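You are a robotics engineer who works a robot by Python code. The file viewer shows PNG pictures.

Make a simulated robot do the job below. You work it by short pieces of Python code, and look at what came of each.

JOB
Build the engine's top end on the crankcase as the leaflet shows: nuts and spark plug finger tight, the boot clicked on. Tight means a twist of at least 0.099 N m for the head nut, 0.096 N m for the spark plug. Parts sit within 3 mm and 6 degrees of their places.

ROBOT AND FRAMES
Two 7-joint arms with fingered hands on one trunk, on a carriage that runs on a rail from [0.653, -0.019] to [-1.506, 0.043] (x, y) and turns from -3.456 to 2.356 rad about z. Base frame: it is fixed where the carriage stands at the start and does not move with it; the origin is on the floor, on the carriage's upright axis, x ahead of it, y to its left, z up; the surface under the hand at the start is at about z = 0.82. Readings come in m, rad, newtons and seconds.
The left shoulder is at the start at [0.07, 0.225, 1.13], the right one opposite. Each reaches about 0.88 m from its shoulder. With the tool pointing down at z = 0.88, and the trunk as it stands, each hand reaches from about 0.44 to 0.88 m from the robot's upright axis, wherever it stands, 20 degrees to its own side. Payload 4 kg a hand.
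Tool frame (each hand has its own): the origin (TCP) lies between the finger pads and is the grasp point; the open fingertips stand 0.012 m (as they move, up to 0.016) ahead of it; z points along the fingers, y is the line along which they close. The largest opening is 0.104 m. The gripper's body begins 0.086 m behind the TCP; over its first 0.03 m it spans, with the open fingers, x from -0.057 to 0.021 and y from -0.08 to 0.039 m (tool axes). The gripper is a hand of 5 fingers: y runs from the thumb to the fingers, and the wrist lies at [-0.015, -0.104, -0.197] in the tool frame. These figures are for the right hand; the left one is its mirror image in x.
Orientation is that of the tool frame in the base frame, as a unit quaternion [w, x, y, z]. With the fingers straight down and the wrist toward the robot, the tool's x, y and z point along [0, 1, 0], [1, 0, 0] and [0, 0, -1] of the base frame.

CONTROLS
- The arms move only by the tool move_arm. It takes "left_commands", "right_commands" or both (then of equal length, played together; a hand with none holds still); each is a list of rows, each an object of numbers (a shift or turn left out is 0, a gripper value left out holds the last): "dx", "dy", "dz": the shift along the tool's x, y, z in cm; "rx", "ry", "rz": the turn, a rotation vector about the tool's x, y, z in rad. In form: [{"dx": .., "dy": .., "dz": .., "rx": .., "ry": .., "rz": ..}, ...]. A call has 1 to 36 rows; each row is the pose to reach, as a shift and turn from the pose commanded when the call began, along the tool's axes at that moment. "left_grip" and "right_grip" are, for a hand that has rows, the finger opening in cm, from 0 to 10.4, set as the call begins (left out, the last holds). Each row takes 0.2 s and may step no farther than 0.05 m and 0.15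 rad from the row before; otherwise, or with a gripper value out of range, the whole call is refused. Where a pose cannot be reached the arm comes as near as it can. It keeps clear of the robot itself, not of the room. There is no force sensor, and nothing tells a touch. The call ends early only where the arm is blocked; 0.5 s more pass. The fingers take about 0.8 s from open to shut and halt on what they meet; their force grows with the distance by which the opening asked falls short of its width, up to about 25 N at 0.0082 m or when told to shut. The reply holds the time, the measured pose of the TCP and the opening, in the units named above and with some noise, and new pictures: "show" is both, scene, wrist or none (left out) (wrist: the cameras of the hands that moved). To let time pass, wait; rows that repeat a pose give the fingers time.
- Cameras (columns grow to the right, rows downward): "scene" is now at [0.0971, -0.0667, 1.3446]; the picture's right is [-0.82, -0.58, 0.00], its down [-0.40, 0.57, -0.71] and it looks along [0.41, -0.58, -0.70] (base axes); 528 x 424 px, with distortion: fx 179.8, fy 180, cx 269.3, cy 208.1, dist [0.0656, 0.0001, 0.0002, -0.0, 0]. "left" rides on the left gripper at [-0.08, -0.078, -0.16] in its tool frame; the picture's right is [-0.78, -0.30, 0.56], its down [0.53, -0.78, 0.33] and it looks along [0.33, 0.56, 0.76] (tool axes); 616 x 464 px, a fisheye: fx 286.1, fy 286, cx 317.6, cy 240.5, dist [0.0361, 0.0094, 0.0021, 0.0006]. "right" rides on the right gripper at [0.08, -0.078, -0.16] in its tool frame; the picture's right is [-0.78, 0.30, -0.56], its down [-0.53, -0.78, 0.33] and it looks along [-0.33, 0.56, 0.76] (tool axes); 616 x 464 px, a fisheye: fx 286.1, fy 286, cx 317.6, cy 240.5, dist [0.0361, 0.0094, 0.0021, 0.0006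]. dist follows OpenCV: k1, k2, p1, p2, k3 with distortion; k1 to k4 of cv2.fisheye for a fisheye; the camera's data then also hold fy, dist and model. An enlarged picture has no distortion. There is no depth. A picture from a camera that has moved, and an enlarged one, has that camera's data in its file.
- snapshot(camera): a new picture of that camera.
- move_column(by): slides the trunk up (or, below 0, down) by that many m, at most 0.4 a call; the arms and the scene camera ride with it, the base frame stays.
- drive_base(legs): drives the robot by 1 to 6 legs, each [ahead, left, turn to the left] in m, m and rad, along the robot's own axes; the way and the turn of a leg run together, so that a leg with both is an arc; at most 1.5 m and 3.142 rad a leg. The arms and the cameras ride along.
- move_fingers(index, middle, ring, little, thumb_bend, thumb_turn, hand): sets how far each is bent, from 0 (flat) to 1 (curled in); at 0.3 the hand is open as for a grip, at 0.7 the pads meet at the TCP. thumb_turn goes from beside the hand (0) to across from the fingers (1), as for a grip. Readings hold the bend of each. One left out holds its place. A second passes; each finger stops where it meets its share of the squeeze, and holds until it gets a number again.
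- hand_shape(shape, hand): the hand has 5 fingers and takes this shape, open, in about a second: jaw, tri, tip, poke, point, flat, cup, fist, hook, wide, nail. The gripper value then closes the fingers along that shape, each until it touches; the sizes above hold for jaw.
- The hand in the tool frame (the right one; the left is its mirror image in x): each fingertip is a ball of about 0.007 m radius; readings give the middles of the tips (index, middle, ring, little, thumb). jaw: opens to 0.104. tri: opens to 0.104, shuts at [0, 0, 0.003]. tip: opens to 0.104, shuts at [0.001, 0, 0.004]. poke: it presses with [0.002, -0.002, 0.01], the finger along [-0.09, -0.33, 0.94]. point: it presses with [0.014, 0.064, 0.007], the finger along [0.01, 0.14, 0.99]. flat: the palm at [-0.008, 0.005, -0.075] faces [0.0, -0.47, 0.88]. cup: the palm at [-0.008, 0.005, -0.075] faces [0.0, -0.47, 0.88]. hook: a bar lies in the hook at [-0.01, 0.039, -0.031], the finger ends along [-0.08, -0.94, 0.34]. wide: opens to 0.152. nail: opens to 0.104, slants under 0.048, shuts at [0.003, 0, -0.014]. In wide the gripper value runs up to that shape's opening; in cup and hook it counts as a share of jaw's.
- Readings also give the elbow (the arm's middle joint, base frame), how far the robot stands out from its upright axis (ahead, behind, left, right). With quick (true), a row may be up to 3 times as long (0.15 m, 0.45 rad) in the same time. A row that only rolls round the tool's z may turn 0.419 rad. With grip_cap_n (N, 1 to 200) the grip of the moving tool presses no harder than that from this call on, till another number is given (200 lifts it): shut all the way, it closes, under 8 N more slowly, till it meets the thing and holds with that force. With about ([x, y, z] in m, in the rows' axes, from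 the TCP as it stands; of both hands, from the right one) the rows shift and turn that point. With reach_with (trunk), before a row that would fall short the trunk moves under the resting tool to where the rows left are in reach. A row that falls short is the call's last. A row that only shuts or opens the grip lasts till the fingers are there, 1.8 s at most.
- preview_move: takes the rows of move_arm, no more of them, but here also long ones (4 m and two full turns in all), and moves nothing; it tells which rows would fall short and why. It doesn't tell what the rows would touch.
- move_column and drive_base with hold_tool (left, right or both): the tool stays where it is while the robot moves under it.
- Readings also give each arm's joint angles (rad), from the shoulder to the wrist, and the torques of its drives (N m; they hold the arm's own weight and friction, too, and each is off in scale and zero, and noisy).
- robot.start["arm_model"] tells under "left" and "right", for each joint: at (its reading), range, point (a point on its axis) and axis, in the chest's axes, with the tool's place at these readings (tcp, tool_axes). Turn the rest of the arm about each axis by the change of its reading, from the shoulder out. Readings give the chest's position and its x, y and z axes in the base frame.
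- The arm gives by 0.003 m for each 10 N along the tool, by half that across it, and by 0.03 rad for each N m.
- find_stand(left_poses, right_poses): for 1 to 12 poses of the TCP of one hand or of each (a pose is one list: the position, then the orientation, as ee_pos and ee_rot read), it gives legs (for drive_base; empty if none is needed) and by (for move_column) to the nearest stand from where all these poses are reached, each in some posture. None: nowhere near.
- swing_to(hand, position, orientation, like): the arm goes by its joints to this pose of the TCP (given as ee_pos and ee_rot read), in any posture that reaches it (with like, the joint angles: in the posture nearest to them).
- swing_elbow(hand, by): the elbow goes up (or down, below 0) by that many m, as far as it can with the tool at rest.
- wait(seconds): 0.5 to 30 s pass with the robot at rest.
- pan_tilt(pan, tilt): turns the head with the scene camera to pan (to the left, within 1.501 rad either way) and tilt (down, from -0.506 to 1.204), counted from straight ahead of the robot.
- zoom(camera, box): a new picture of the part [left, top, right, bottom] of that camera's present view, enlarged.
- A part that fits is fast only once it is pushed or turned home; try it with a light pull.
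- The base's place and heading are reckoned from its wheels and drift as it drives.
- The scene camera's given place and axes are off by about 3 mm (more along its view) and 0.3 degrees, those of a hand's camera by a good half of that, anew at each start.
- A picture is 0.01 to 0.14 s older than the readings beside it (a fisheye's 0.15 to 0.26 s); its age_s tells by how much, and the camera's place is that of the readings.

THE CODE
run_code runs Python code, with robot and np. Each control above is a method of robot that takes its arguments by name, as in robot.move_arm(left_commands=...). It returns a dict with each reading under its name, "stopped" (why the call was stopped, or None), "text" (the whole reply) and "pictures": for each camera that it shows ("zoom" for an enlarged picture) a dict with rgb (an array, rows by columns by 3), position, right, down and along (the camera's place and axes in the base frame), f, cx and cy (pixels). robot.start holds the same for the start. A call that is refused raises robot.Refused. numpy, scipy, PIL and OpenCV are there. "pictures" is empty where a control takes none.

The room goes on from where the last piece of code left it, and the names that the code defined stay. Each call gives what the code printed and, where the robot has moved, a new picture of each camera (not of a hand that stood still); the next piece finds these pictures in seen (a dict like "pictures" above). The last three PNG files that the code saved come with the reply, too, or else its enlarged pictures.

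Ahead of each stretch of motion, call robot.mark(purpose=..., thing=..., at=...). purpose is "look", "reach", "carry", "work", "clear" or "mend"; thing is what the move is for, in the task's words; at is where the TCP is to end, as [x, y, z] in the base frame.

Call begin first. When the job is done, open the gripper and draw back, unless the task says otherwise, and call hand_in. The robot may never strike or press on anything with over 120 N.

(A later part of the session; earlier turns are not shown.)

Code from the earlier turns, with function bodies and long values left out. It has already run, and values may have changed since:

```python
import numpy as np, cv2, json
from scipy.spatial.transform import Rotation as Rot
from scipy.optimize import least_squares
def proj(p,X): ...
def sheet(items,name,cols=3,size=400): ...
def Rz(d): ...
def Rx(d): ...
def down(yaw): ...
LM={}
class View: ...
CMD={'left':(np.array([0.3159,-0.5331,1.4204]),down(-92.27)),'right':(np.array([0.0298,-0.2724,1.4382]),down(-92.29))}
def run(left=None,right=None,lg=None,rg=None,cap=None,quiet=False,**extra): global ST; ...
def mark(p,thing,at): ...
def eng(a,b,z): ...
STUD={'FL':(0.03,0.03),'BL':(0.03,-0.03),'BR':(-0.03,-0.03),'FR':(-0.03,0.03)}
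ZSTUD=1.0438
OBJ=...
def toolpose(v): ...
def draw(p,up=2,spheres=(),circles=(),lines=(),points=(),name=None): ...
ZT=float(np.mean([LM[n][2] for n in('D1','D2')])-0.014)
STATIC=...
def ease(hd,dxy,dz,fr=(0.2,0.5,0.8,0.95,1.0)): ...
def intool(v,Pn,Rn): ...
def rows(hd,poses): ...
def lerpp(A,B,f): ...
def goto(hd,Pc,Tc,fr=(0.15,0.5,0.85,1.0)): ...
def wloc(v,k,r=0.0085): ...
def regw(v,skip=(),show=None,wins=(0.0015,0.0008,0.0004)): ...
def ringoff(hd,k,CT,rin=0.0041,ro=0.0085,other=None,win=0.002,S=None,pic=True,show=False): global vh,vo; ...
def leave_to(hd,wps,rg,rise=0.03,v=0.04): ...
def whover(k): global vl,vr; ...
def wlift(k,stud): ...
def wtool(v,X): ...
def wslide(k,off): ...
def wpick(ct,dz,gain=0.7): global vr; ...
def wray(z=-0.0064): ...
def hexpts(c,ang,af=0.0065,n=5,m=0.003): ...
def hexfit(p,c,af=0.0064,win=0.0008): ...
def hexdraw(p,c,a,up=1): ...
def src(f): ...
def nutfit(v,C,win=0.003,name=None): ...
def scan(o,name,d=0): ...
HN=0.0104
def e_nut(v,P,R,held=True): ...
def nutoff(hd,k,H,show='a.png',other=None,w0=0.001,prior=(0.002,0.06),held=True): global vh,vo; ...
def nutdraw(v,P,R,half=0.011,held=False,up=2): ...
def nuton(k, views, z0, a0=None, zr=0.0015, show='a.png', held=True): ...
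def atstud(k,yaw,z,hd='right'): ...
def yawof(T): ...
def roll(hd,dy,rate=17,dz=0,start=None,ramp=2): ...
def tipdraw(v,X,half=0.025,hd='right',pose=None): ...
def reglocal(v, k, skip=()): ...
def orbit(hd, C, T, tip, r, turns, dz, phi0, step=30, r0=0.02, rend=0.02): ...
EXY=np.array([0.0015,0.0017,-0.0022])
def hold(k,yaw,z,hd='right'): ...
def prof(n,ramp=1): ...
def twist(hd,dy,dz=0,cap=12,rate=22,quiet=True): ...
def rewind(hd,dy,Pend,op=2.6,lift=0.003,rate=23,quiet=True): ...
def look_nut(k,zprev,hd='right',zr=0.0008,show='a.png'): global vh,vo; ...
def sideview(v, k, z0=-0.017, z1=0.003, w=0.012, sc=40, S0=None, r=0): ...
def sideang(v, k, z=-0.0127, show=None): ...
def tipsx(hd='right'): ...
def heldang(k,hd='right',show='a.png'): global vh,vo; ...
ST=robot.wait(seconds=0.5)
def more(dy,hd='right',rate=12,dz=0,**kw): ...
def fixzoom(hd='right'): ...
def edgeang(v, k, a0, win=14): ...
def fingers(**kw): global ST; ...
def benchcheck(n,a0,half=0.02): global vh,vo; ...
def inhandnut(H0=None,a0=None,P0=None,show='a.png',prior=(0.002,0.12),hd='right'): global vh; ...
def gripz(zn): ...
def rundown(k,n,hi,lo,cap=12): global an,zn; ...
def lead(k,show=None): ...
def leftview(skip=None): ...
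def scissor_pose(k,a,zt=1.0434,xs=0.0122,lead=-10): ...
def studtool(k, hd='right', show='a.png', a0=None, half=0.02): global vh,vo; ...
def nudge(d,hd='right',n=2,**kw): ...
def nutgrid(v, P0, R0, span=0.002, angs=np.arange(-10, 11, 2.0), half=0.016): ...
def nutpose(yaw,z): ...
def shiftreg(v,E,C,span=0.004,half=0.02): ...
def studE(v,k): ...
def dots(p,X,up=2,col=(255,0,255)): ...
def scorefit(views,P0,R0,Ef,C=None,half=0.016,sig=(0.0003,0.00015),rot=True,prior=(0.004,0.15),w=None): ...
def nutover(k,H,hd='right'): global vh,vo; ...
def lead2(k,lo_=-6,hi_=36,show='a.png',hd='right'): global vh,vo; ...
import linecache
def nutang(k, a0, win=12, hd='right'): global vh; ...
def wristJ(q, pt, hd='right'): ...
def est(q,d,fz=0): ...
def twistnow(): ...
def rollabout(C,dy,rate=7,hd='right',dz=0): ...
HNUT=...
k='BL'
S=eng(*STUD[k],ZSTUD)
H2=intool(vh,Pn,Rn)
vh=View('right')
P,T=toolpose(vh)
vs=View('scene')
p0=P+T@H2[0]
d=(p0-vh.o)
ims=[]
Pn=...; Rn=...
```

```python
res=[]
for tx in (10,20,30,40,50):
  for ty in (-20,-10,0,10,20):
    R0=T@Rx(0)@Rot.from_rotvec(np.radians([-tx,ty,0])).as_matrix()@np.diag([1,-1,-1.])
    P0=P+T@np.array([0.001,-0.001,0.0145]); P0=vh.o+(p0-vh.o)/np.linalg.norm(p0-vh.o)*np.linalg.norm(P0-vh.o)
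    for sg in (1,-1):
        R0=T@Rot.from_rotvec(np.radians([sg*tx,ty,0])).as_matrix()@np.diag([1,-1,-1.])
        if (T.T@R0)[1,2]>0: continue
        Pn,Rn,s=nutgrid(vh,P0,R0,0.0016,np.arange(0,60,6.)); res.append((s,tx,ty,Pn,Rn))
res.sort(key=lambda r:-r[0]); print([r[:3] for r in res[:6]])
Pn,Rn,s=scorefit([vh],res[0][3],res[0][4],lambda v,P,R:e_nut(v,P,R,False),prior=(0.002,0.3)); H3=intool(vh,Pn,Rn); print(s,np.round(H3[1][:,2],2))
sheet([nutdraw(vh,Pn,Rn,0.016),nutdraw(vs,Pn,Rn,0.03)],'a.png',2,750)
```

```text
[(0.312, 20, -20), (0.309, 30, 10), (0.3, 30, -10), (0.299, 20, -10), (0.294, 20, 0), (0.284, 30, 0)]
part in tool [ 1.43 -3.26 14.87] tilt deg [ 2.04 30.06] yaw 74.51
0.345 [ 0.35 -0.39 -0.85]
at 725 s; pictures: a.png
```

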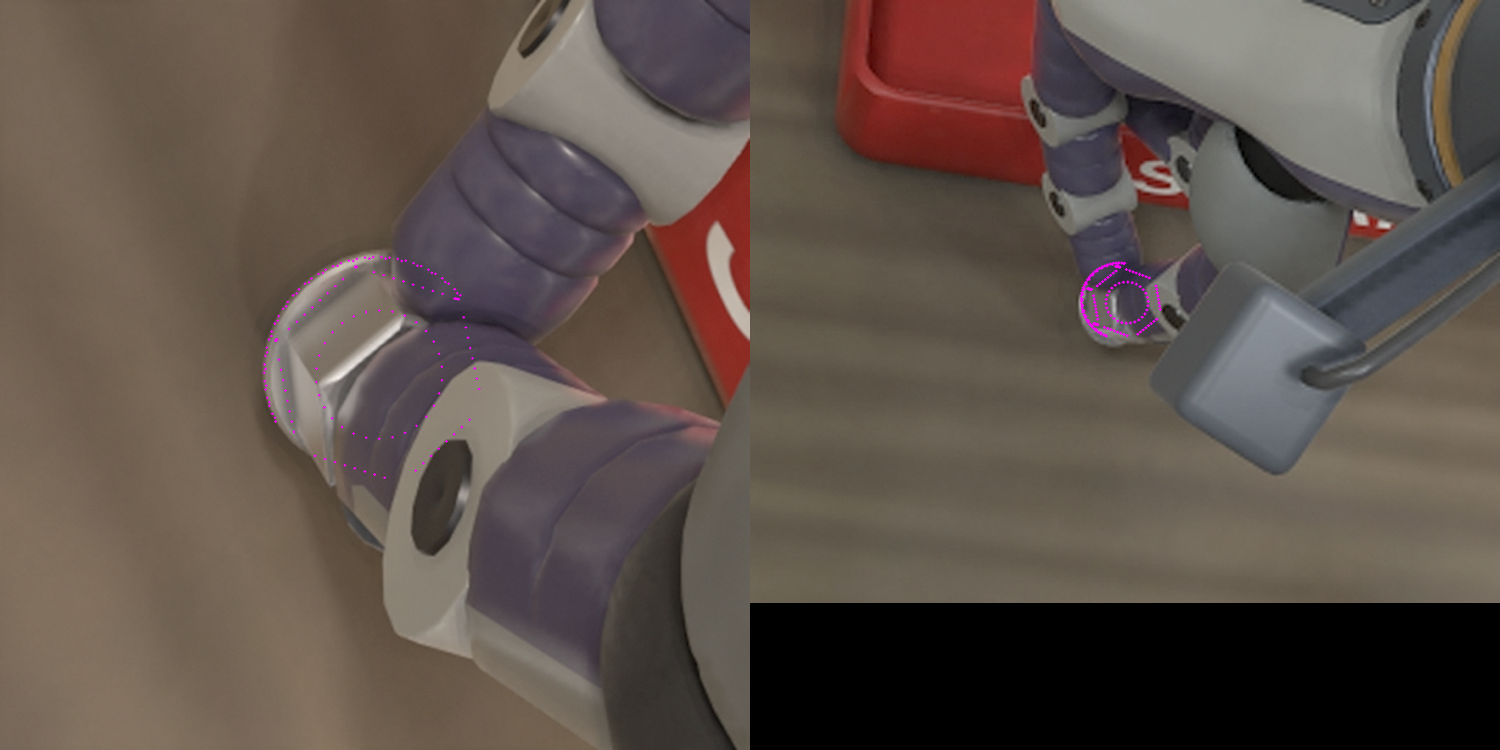

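```python
pic=vh.look(np.r_[LM['N3'][:2],ZT+0.012],0.03); sc_=pic['rgb'].shape[1]/1000
V=lambda j,z: np.array([0.00745*np.cos(np.radians(30+60*j)),0.00745*np.sin(np.radians(30+60*j)),z])
rim=np.array([(434,490),(470,403),(540,357),(583,352),(448,556),(478,592)])*sc_; out=[]
th=np.linspace(0,2*np.pi,720); Cc=np.c_[0.008*np.cos(th),0.008*np.sin(th),0*th+0.0004]
for sg in (1,-1):
  X=np.array([V(0,HN-.0002),V(sg,HN-.0002),V(-sg,HN-.0002),V(0,0.0016)]); uv=np.array([(503,517),(600,438),(515,632),(460,456)])*sc_
  for a in range(0,360,60):
    def f(x):
        R=Rot.from_rotvec(x[3:]).as_matrix()@Rz(a); Pq=p0+x[:3]; c=proj(pic,Pq+Cc@R.T)
        return np.r_[(proj(pic,Pq+X@R.T)-uv).ravel(),np.linalg.norm(c[None]-rim[:,None],axis=2).min(1),x[:3]/0.004]
    r=least_squares(f,np.zeros(6),x_scale=[1e-3]*3+[.1]*3); out.append((r.cost,p0+r.x[:3],Rot.from_rotvec(r.x[3:]).as_matrix()@Rz(a)))
out.sort(key=lambda o:o[0]); _,Pn,Rn=out[0]; print([round(o[0],1) for o in out[:5]]); H3=intool(vh,Pn,Rn); print(np.round(H3[1][:,2],2),np.degrees(np.arccos(Rn[2,2])),'lowest',(Pn+Cc@Rn.T)[:,2].min()-ZT)
sheet([nutdraw(vh,Pn,Rn,0.016),nutdraw(vs,Pn,Rn,0.03)],'a.png',2,750)
```

```text
[np.float64(6.8), np.float64(6.9), np.float64(6.9), np.float64(22.6), np.float64(22.6)]
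part in tool [ 6.25 -6.49  5.26] tilt deg [-32.29 -28.79] yaw 74.54
[-0.75  0.05  0.66] 130.9696488004349 lowest 0.020885093832500368
at 725 s; pictures: a.png
```

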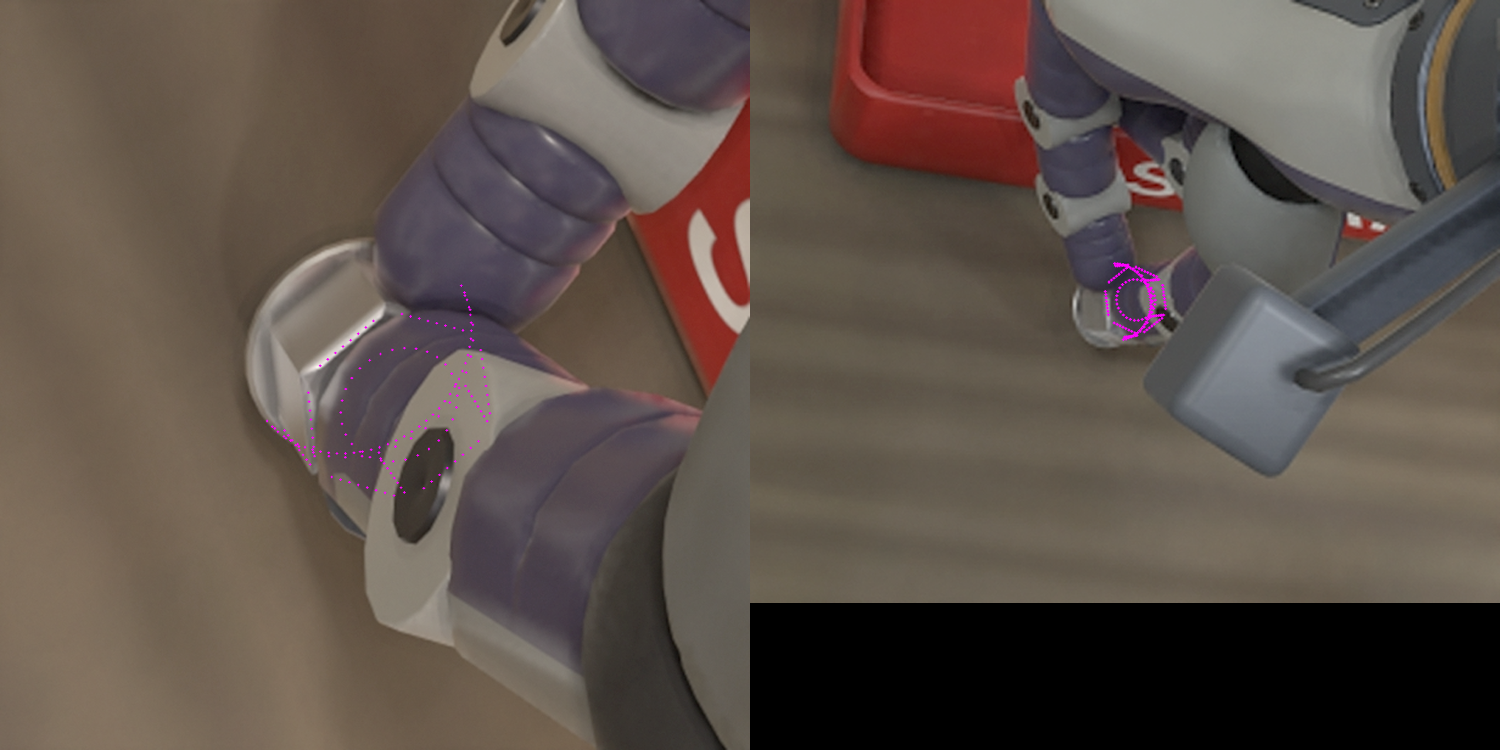

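```python
o2=[o for o in out if o[2][2,2]>0]; c_,Pn,Rn=o2[0]; H3=intool(vh,Pn,Rn); print(c_,np.round(H3[1][:,2],2),np.degrees(np.arccos(Rn[2,2])),'lowest',(Pn+Cc@Rn.T)[:,2].min()-ZT)
sheet([nutdraw(vh,Pn,Rn,0.016),nutdraw(vs,Pn,Rn,0.03)],'a.png',2,750)
```

```text
part in tool [ 2.12 -2.28 15.38] tilt deg [-25.73  21.19] yaw 26.55
22.579592916052736 [-0.13 -0.57 -0.81] 35.56897661133716 lowest 0.012752983317289135
at 725 s; pictures: a.png
```

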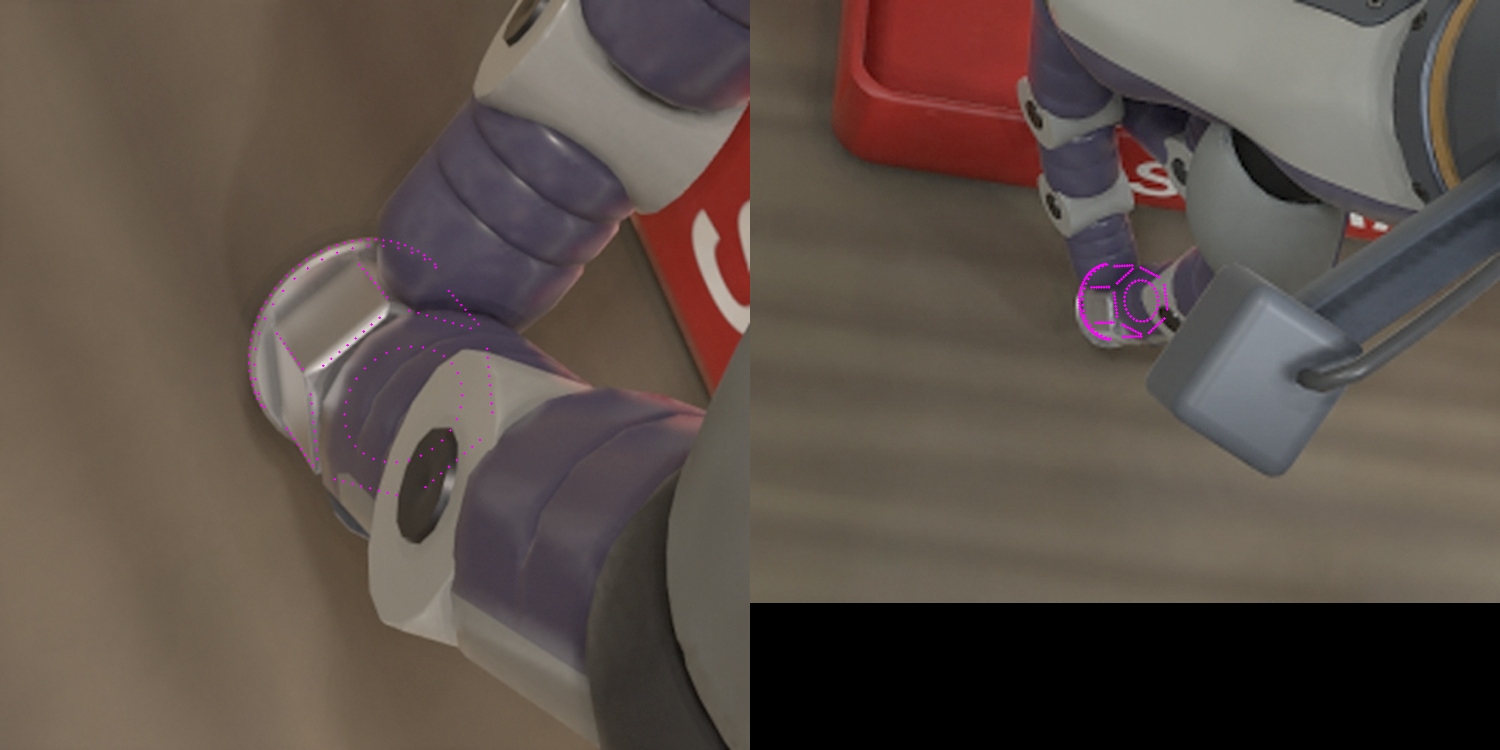

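```python
mark('mend','head nut',CMD['right'][0]+EXY-[0,0,0.0125])
run(right=ease('right',[0,0],-0.0128,fr=(0.3,0.7,0.93,1.0)),quiet=True); print(ST['t'],tipsx(),ST['right_ee_pos'])
run(right=[CMD['right']],rg=2.4,cap=200,quiet=True); print(ST['t'],tipsx(),ST['right_ee_pos'])
vh=View('right'); P,T=toolpose(vh); Pn,Rn,s=nutgrid(vh,np.r_[P[:2],ZT],Rz(-52.5),0.005,np.arange(-30,30,4.),half=0.02); H_=intool(vh,Pn,Rn); print(s); sheet([nutdraw(vh,Pn,Rn,0.03)],'a.png',1,800)
```

```text
726.4 [[2.3, 2.7, 1.8], [-0.7, -8.7, 2.0]] [0.2459, -0.6073, 0.8371]
727.7 [[-0.2, 18.9, 4.7], [0.7, -19.8, 3.0]] [0.2458, -0.6058, 0.8381]
part in tool [-1.3 -5.2 18.1] tilt deg [0. 0.] yaw -46.5
0.223
at 728 s; pictures: scene, right, a.png
```

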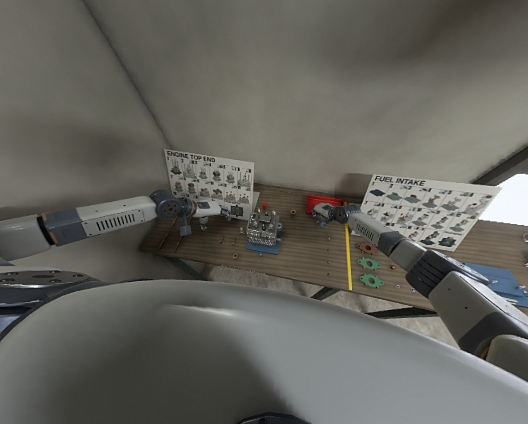

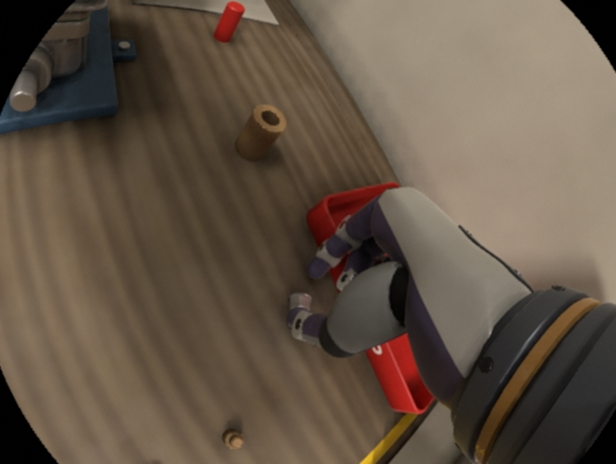

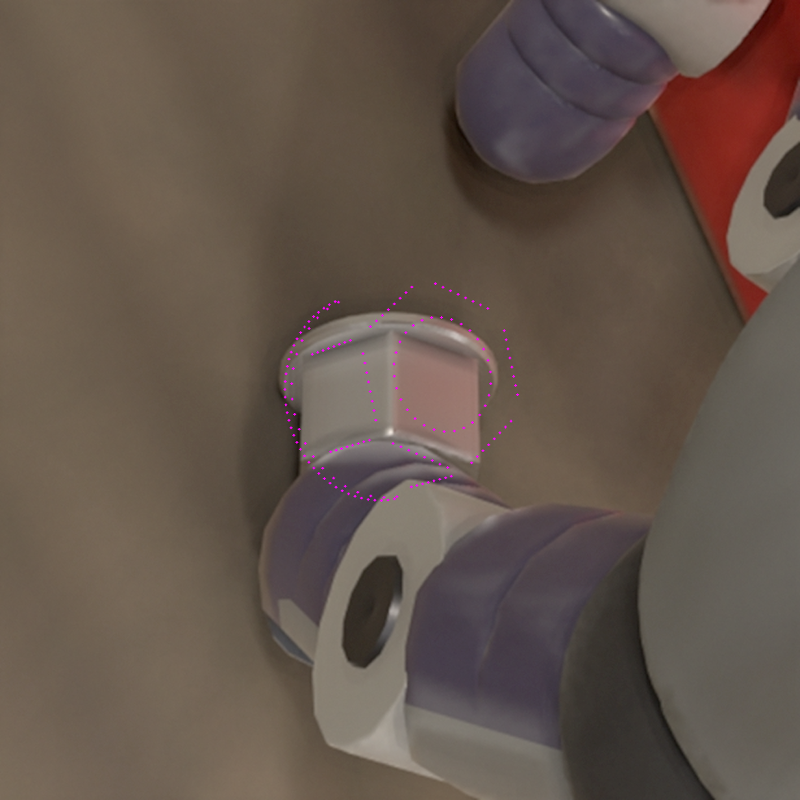

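```python
vh=View('right'); P,T=toolpose(vh); C0=np.r_[P[:2],ZT+0.008]+T@np.array([0,-0.005,0]); pic=vh.look(C0,0.02); im=draw(pic,2); sheet([im],'a.png',1,1232)
vs=View('scene'); sheet([draw(vs.look(C0,0.04),2)],'c.png',1,700); print(P,pic['rgb'].shape)
```

```text
[ 0.2483 -0.6051  0.8354] (616, 616, 3)
at 728 s; pictures: a.png, c.png
```

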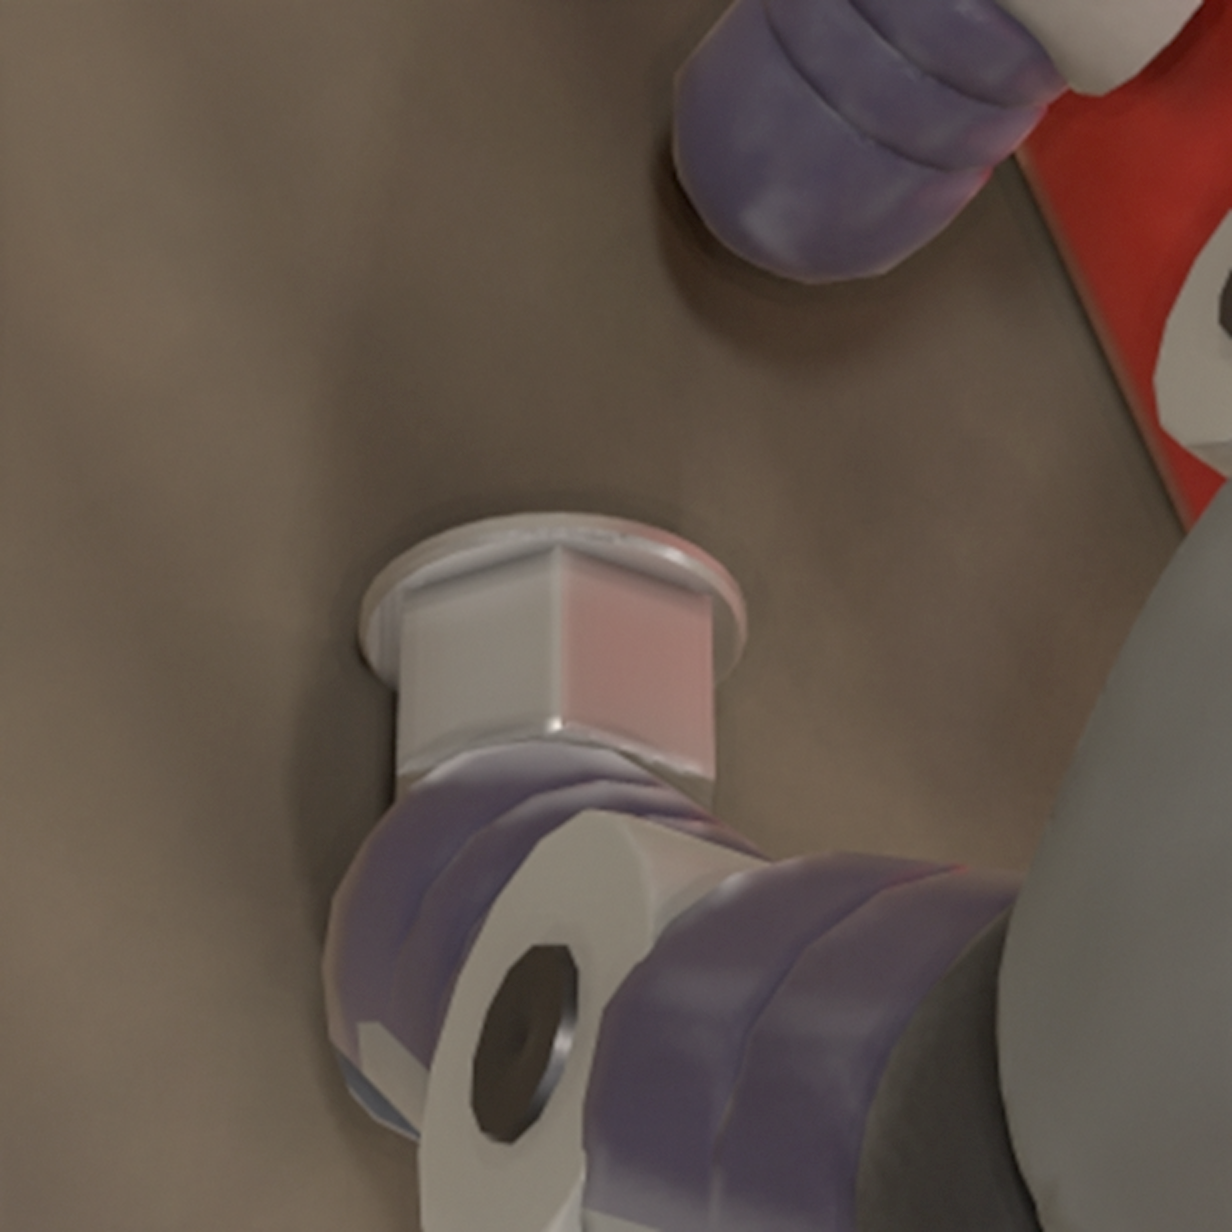

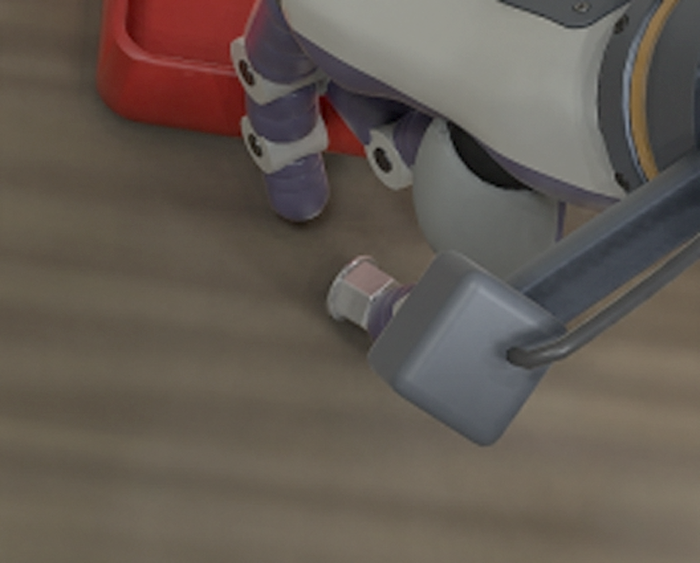

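```python
sc_=0.5; rim=np.array([(360,628),(385,568),(460,527),(560,511),(660,530),(725,572),(747,628),(730,672),(378,675)])*sc_; out=[]
for sg in (1,-1):
  X=np.array([V(0,HN-.0003),V(sg,HN-.0003),V(-sg,HN-.0003),V(0,0.0012),V(sg,0.0012),V(-sg,0.0012)]); uv=np.array([(556,724),(714,775),(397,772),(560,543),(710,594),(403,593)])*sc_
  for a in range(0,360,60):
    R0=T@Rot.from_rotvec([np.radians(-75),0,0]).as_matrix()@np.diag([1,-1,-1.])@Rz(a)
    if (T.T@R0)[1,2]>0: R0=T@Rot.from_rotvec([np.radians(75),0,0]).as_matrix()@np.diag([1,-1,-1.])@Rz(a)
    def f(x):
        R=Rot.from_rotvec(x[3:]).as_matrix()@R0; Pq=C0+x[:3]; c=proj(pic,Pq+Cc@R.T)
        return np.r_[(proj(pic,Pq+X@R.T)-uv).ravel(),np.linalg.norm(c[None]-rim[:,None],axis=2).min(1),((Pq+Cc@R.T)[:,2].min()-ZT)/0.0005]
    r=least_squares(f,np.zeros(6),x_scale=[1e-3]*3+[.1]*3); out.append((r.cost,C0+r.x[:3],Rot.from_rotvec(r.x[3:]).as_matrix()@R0))
out.sort(key=lambda o:o[0])
for o in out[:12:2]: print(round(o[0],1),np.round(o[1],4),np.round(o[2][:,2],2))
_,Pn,Rn=out[0]; H3=intool(vh,Pn,Rn); print(np.round(H3[1][:,2],2),'tilt',np.degrees(np.arccos(Rn[2,2])),'corners z',np.round([(Pn+Rn@V(j,HN))[2]-ZT for j in range(6)],4), 'top centre in tool',np.round(T.T@(Pn+Rn@[0,0,HN]-P)*1000,1))
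sheet([nutdraw(vh,Pn,Rn,0.016),nutdraw(vs,Pn,Rn,0.03)],'a.png',2,750)
```

```text
20.6 [ 0.2459 -0.598   0.8269] [-0.68  0.64  0.36]
20.6 [ 0.2459 -0.5979  0.8269] [-0.68  0.64  0.36]
20.6 [ 0.2459 -0.5979  0.8269] [-0.68  0.64  0.36]
5046.6 [ 0.2478 -0.6028  0.8215] [-0.87  0.5  -0.01]
5046.6 [ 0.2478 -0.6028  0.8216] [-0.87  0.5  -0.01]
5046.7 [ 0.2478 -0.6028  0.8215] [-0.87  0.5  -0.01]
part in tool [ 2.51 -7.1   8.47] tilt deg [-38.96  36.6 ] yaw -39.14
[-0.15 -0.92 -0.36] tilt 68.89238454729056 corners z [0.0175 0.0114 0.0055 0.0057 0.0118 0.0177] top centre in tool [  1.  -16.7   4.7]
at 728 s; pictures: a.png
```

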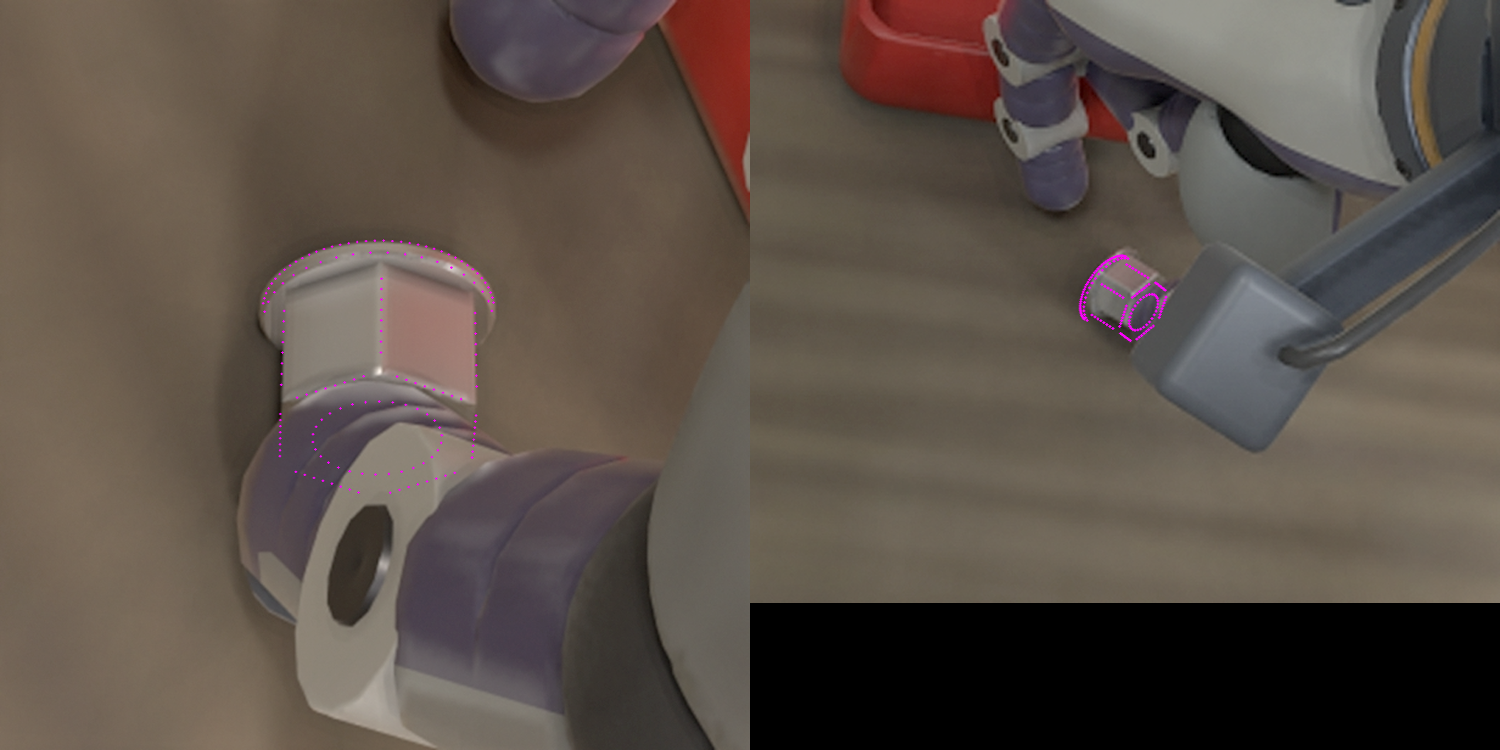

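```python
nudge([0,5,-1],n=4); print(ST['t'],tipsx(),ST['right_ee_pos'])
vh=View('right'); P,T=toolpose(vh); Pn,Rn,s=nutgrid(vh,np.r_[(P+T@[0,-0.005,0])[:2],ZT],Rz(-52.5),0.005,np.arange(-30,30,4.),half=0.02); H_=intool(vh,Pn,Rn); print(s); sheet([nutdraw(vh,Pn,Rn,0.03)],'a.png',1,800)
```

```text
728.8 [[-0.2, 18.9, 4.7], [0.7, -19.8, 3.0]] [0.2482, -0.6092, 0.8363]
part in tool [-0.36 -6.13 20.42] tilt deg [0. 0.] yaw -58.5
0.271
at 729 s; pictures: scene, a.png
```

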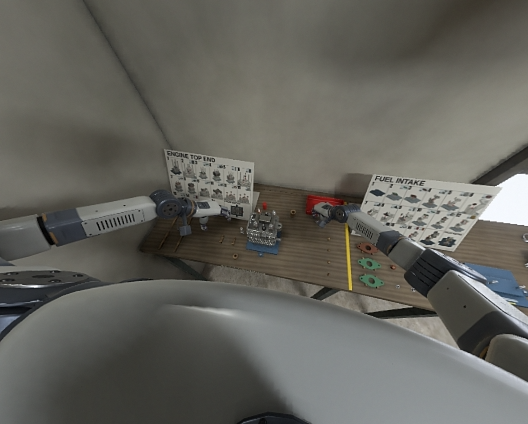

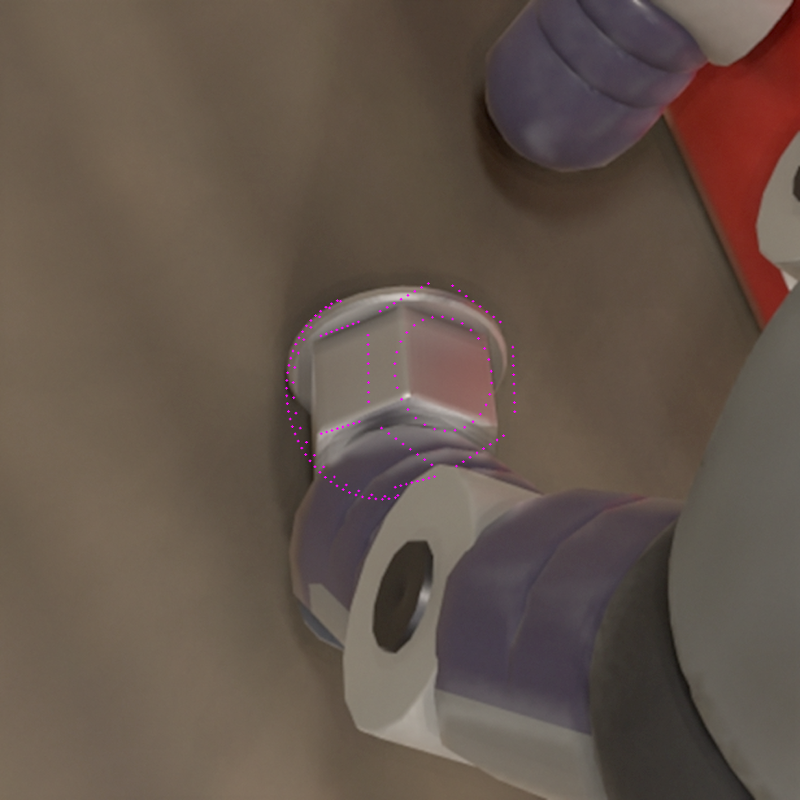

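```python
nudge([0,5,-3],n=4); print(ST['t'],tipsx(),ST['right_ee_pos'])
vh=View('right'); P,T=toolpose(vh); Pn,Rn,s=nutgrid(vh,np.r_[(P+T@[0,-0.008,0])[:2],ZT],Rz(-52.5),0.005,np.arange(-30,30,4.),half=0.02); H_=intool(vh,Pn,Rn); print(s); sheet([nutdraw(vh,Pn,Rn,0.03)],'a.png',1,800)
```

```text
729.9 [[-0.2, 18.9, 4.7], [0.2, -20.6, 2.7]] [0.2516, -0.6126, 0.8413]
part in tool [ 0.75 -8.99 22.73] tilt deg [0. 0.] yaw -50.5
0.291
at 730 s; pictures: scene, right, a.png
```

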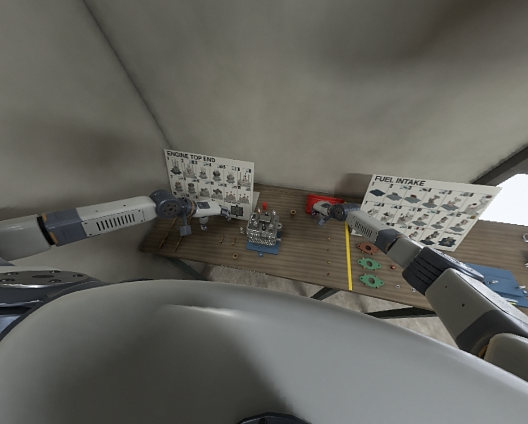

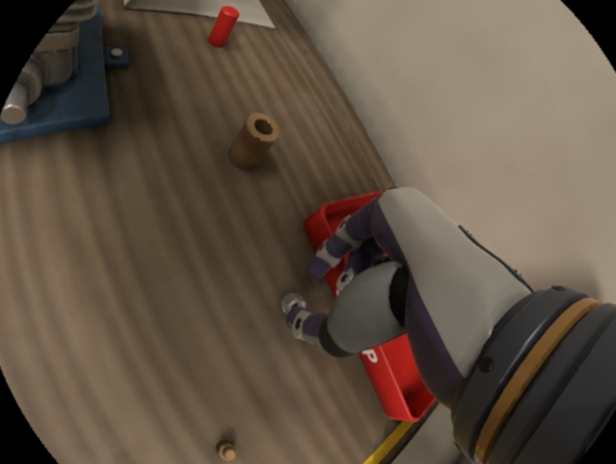

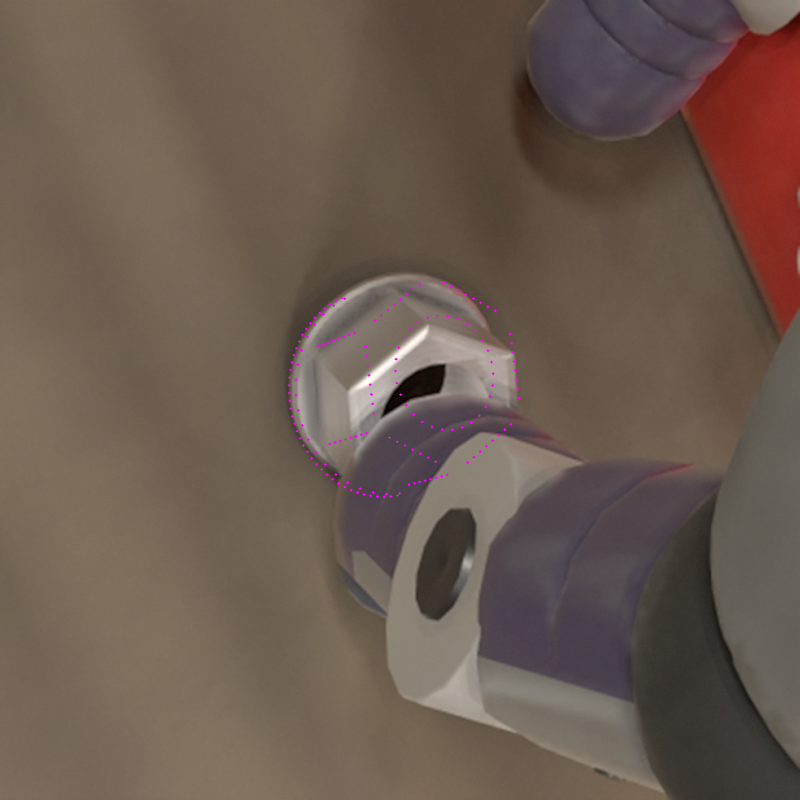

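```python
nudge([0,1.5,-9],n=4); print(ST['t'],tipsx(),ST['right_ee_pos'])
vh=View('right'); P,T=toolpose(vh); Pn,Rn,s=nutgrid(vh,np.r_[(P+T@[0,-0.011,0])[:2],ZT],Rz(-52.5),0.005,np.arange(-30,30,4.),half=0.02); H_=intool(vh,Pn,Rn); print(s); sheet([nutdraw(vh,Pn,Rn,0.03)],'a.png',1,800)
```

```text
731.0 [[-0.2, 18.9, 4.7], [0.2, -20.6, 2.7]] [0.2524, -0.6145, 0.8487]
part in tool [ 2.8  -8.1  30.83] tilt deg [0. 0.] yaw -38.5
0.406
at 731 s; pictures: scene, right, a.png
```

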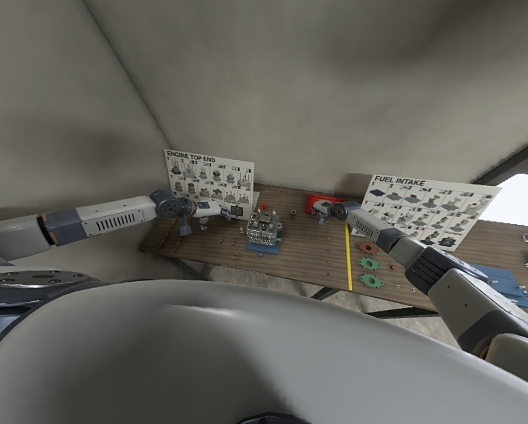

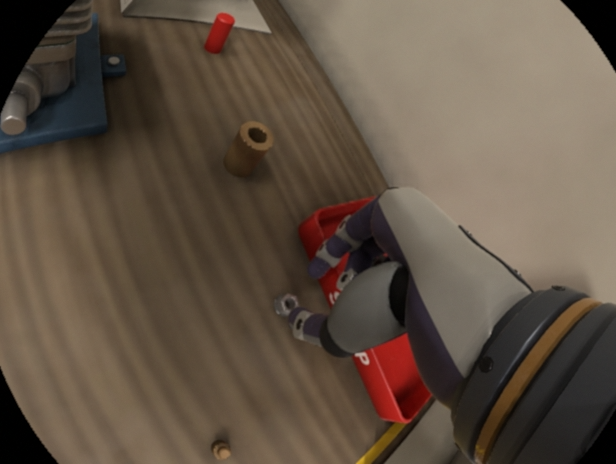

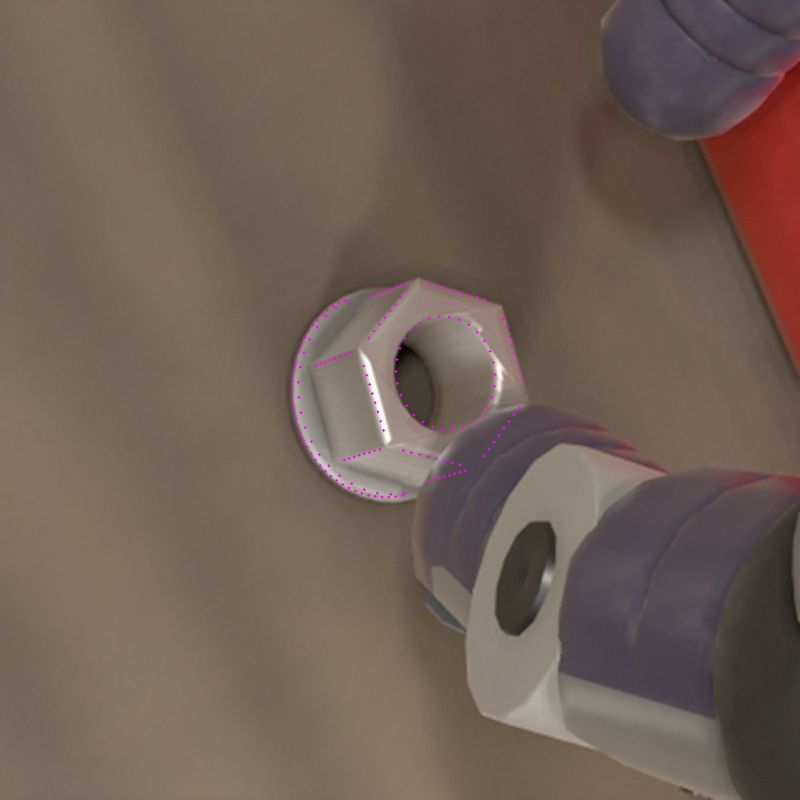

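```python
Pn,Rn=edgefitv([vh],np.r_[Pn[:2]+(Pn-vh.o)[:2]*(ZT-Pn[2])/(Pn-vh.o)[2],ZT],Rn,lambda v,P,R:e_nut(v,P,R,False),wins=(0.0008,0.0005,0.0003),prior=([0.003,0.003,1e-5],[1e-4,1e-4,0.1]),occ=False,half=0.02,tile=0.02); H_=intool(vh,Pn,Rn)
aN=np.degrees(np.arctan2(Rn[1,0],Rn[0,0])); Tg=down(aN); Pc,Tc=CMD['right']; d=Pn-P; d-=Tg@np.array([0.0005,-0.0007,0]); Pg=np.r_[Pc[:2]+d[:2],0.8346]
print(np.round(d*1000,1),Pc,Pg)
mark('mend','head nut',Pg+EXY)
path=[(np.r_[Pc[:2]+d[:2]*f,z],lerpp((Pc,Tc),(Pc,Tg),f)[1]) for f,z in((0.3,Pc[2]),(0.7,Pc[2]-0.0005),(0.95,Pc[2]-0.002),(1,Pc[2]-0.007),(1,Pg[2]+0.004),(1,Pg[2]+0.001),(1,Pg[2]))]
run(right=path); print(tipsx())
vh=View('right'); P,T=toolpose(vh); Pn,Rn,s=nutgrid(vh,Pn,Rn,0.003); H_=intool(vh,Pn,Rn); sheet([nutdraw(vh,Pn,Rn,0.03)],'a.png',1,800)
```

```text
edges [('right', 160, 0.067)]
part in tool [ 2.9  -8.18 30.68] tilt deg [0. 0.] yaw -39.44
[ -2.3   8.5 -31.4] [ 0.2513 -0.6148  0.8521] [ 0.2489 -0.6063  0.8346]
Traceback (most recent call last):
  File "code437", line 6, in <module>
    run(right=path); print(tipsx())
    ~~~^^^^^^^^^^^^
  File "code21", line 52, in run
    ST=robot.move_arm(**kw,**extra)
Refused: row 1 steps farther than a row can; nothing moved
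at 731 s; pictures: scene, 7739_zoom.png
```

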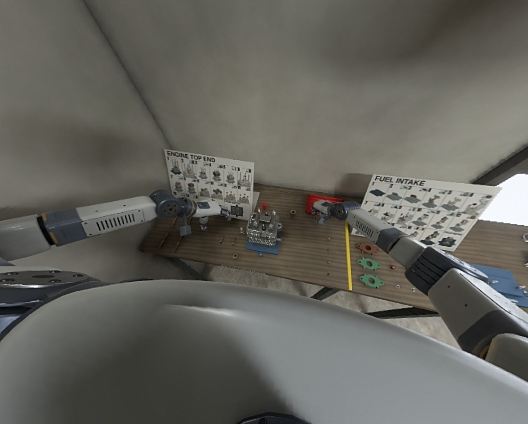

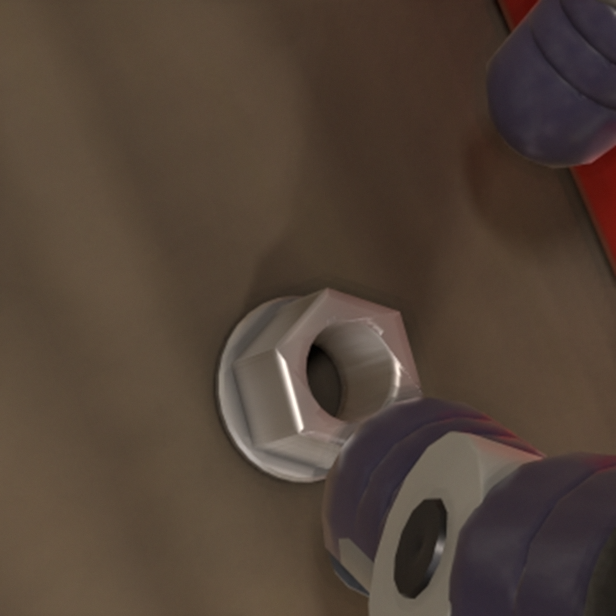

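```python
print(rows('right',path)[:3]); print(Tg, yawof(Tc), aN, Rn)
```

```text
[{'dx': 0.09906, 'dy': -0.24466, 'dz': 0.0, 'rx': 0.35724, 'ry': 0.4212, 'rz': -0.07661}, {'dx': 0.23115, 'dy': -0.57088, 'dz': 0.05, 'rx': 0.83356, 'ry': 0.9828, 'rz': -0.17875}, {'dx': 0.3137, 'dy': -0.77477, 'dz': 0.2, 'rx': 1.13126, 'ry': 1.3338, 'rz': -0.24259}]
[[ 0.491   0.8707  0.0299]
 [-0.2404  0.1024  0.9652]
 [ 0.8373 -0.4811  0.2596]] -52.50000000000001 -39.44112692774076 [[ 0.7723  0.6353  0.    ]
 [-0.6353  0.7723  0.    ]
 [-0.     -0.      1.    ]]
at 731 s; pictures: none, as the robot has not moved
```

```python
import dis,types,ast as _ast
def gl(code):
    s={i.argval for i in dis.get_instructions(code) if i.opname=='LOAD_GLOBAL'}
    for c in code.co_consts:
        if isinstance(c,types.CodeType): s|=gl(c)
    return s
use={}
fs={n:v for n,v in list(globals().items()) if isinstance(v,types.FunctionType)}; fs.update({'View.'+n:v for n,v in vars(View).items() if isinstance(v,types.FunctionType)})
for n,v in fs.items():
    for g_ in gl(v.__code__): use.setdefault(g_,[]).append(n)
asg=set()
for j in range(357,440):
    e=linecache.cache.get('code%d'%j)
    if e and len(e)>2:
        try: t=_ast.parse(''.join(e[2]))
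        except Exception: continue
        def walk(nd):
            for ch in _ast.iter_child_nodes(nd):
                if isinstance(ch,(_ast.FunctionDef,)): asg.add(ch.name); continue
                if isinstance(ch,(_ast.Lambda,_ast.ListComp,_ast.DictComp,_ast.GeneratorExp)): continue
                if isinstance(ch,_ast.Name) and isinstance(ch.ctx,_ast.Store): asg.add(ch.id)
                walk(ch)
        walk(t)
for a_ in sorted(asg):
    if a_ in use: print(a_,use[a_][:8])
```

```text
C0 ['f']
Cc ['f']
HNUT ['nutpose']
Ph ['W']
R0 ['down', 'f']
S ['nutpose']
TQ0 ['twistnow']
X ['f']
an ['rundown']
c ['wpick']
dots ['nutover']
est ['twistnow']
gl ['gl']
k ['leftview']
nutgrid ['nutover', 'lead2', 'nutang']
pic ['f']
rim ['f']
scorefit ['nutover']
shiftreg ['nutover']
studE ['nutover']
uv ['f']
vh ['ringmeas', 'gasket_meas', 'ringoff', 'nutoff', 'look_nut', 'heldang', 'benchcheck', 'inhandnut']
vo ['ringoff', 'nutoff', 'look_nut', 'heldang', 'benchcheck', 'studtool', 'nutover', 'lead2']
vs ['ringmeas', 'gasket_meas', 'cylmeas', 'cylm', 'guidefit', 'guidenow', 'gmeas', 'head3']
wristJ ['est']
zn ['rundown']
at 731 s; pictures: none, as the robot has not moved
```

```python
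R0=np.array([[0,1,0],[1,0,0],[0,0,-1.]])
def down(yaw): return Rz(yaw)@np.array([[0,1,0],[1,0,0],[0,0,-1.]])
assert np.allclose(down(-52.5),Tc,atol=1e-6)
Tg=down(aN); d=Pn-P; d-=Tg@np.array([0.0005,-0.0007,0]); Pg=np.r_[Pc[:2]+d[:2],0.8346]; print(np.round(d*1000,1),Pg)
mark('mend','head nut',Pg+EXY)
path=[(np.r_[Pc[:2]+d[:2]*f_,z],lerpp((Pc,Tc),(Pc,Tg),f_)[1]) for f_,z in((0.3,Pc[2]),(0.7,Pc[2]-0.0005),(0.95,Pc[2]-0.002),(1,Pc[2]-0.007),(1,Pg[2]+0.004),(1,Pg[2]+0.001),(1,Pg[2]))]
run(right=path); print(tipsx())
vh=View('right'); P,T=toolpose(vh); Pn,Rn,s=nutgrid(vh,Pn,Rn,0.003); H_=intool(vh,Pn,Rn); sheet([nutdraw(vh,Pn,Rn,0.03)],'a.png',1,800)
```

```text
[ -2.5   7.5 -30.7] [ 0.2488 -0.6074  0.8346]
t 732.6
right at [ 0.2514 -0.6069  0.8317] err mm [ 2.6  0.5 -2.9] rot mrad [ 0.   0.  -2.5] gap 0.0249 q [0.724, 0.318, -1.159, 0.735, 1.525, -0.55, -0.93] elbow [0.0712, -0.2932, 1.1979] chest z 1.4381
  > right joints allow a turn about the tool's z of: [0.0, -0.349]
[[-0.2, 18.9, 4.7], [0.2, -20.6, 2.7]]
part in tool [ 1.56 -2.25 14.86] tilt deg [0. 0.] yaw -41.44
at 733 s; pictures: scene, right, a.png
```

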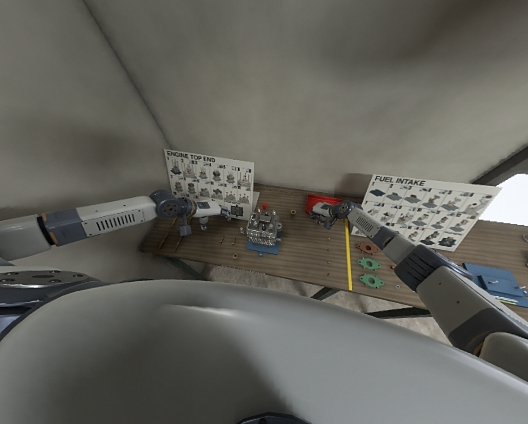

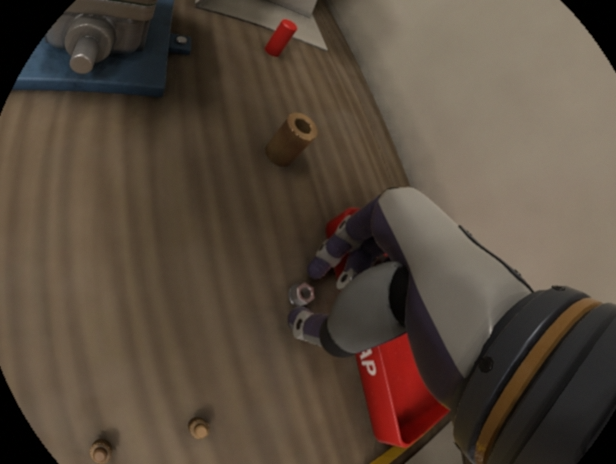

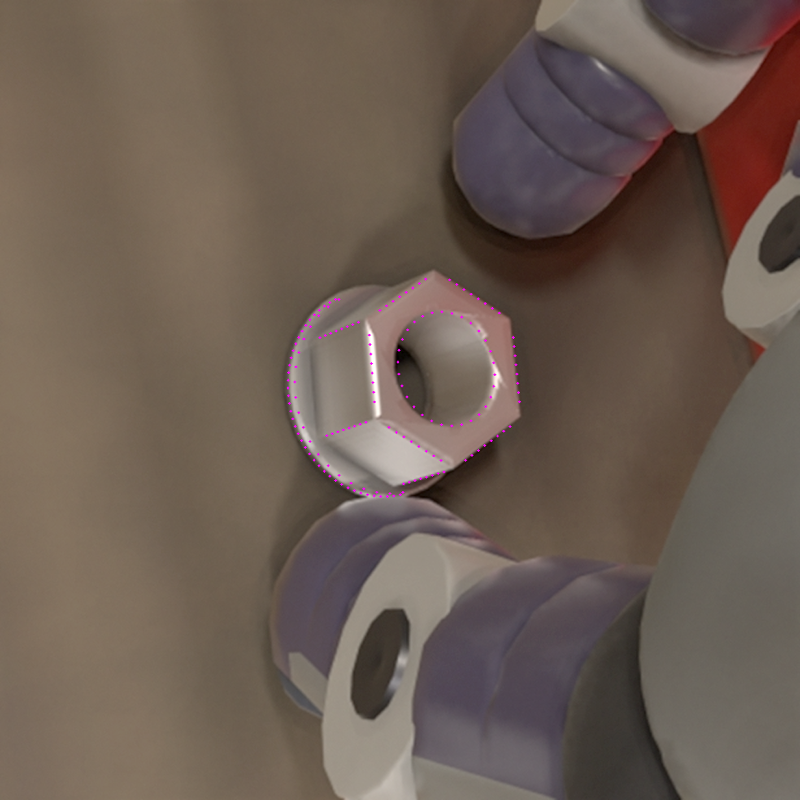

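```python
Pc,Tc=CMD['right']; Tg=down(-40.5)@Rx(-5); print(np.round((Tg@[0,-0.02,0])*1000,2))
Pg=Pc+Tc@np.array([0.0012,-0.0018,0])+[0,0,-0.0007]
run(right=goto('right',Pg,Tg,fr=(0.35,0.8,1.0)),quiet=True); print(ST['t'],tipsx(),ST['right_ee_pos'])
vh=View('right'); P,T=toolpose(vh); Pn,Rn,s=nutgrid(vh,Pn,Rn,0.003); Pn=vh.o+(Pn-vh.o)*(ZT-vh.o[2])/(Pn-vh.o)[2]; H_=intool(vh,Pn,Rn); print(np.round(T.T@(Pn+[0,0,0.009]-P)*1000,1)); im0=nutdraw(vh,Pn,Rn,0.03)
run(right=[CMD['right']],rg=0,cap=9,quiet=True); print(ST['t'],tipsx(),ST['right_finger_gap'],ST['right_ee_pos'])
vh=View('right'); P,T=toolpose(vh); Pn,Rn,s=nutgrid(vh,Pn,Rn)
Pn,Rn=edgefitv([vh],Pn,Rn,lambda v,P,R:e_nut(v,P,R),wins=(0.0004,0.0003,0.0002),prior=(0.0005,0.05),occ=False,half=0.016,tile=0.016); HNUT=intool(vh,Pn,Rn); sheet([im0,nutdraw(vh,Pn,Rn,0.016)],'a.png',2,800)
```

```text
[-15.15  12.94  -1.74]
733.7 [[-0.2, 18.9, 4.7], [-0.1, -19.0, 3.1]] [0.249, -0.6056, 0.8342]
part in tool [ 0.67 -0.79 15.36] tilt deg [0. 0.] yaw -41.44
[0.6 0.  6.4]
735.1 [[0.7, 10.2, 3.8], [-0.3, -13.1, 2.9]] 0.008 [0.2502, -0.6055, 0.8334]
edges [('right', 82, 0.032)]
part in tool [ 0.05 -1.02 16.62] tilt deg [-1.8   1.86] yaw -38.86
at 735 s; pictures: scene, right, a.png
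```

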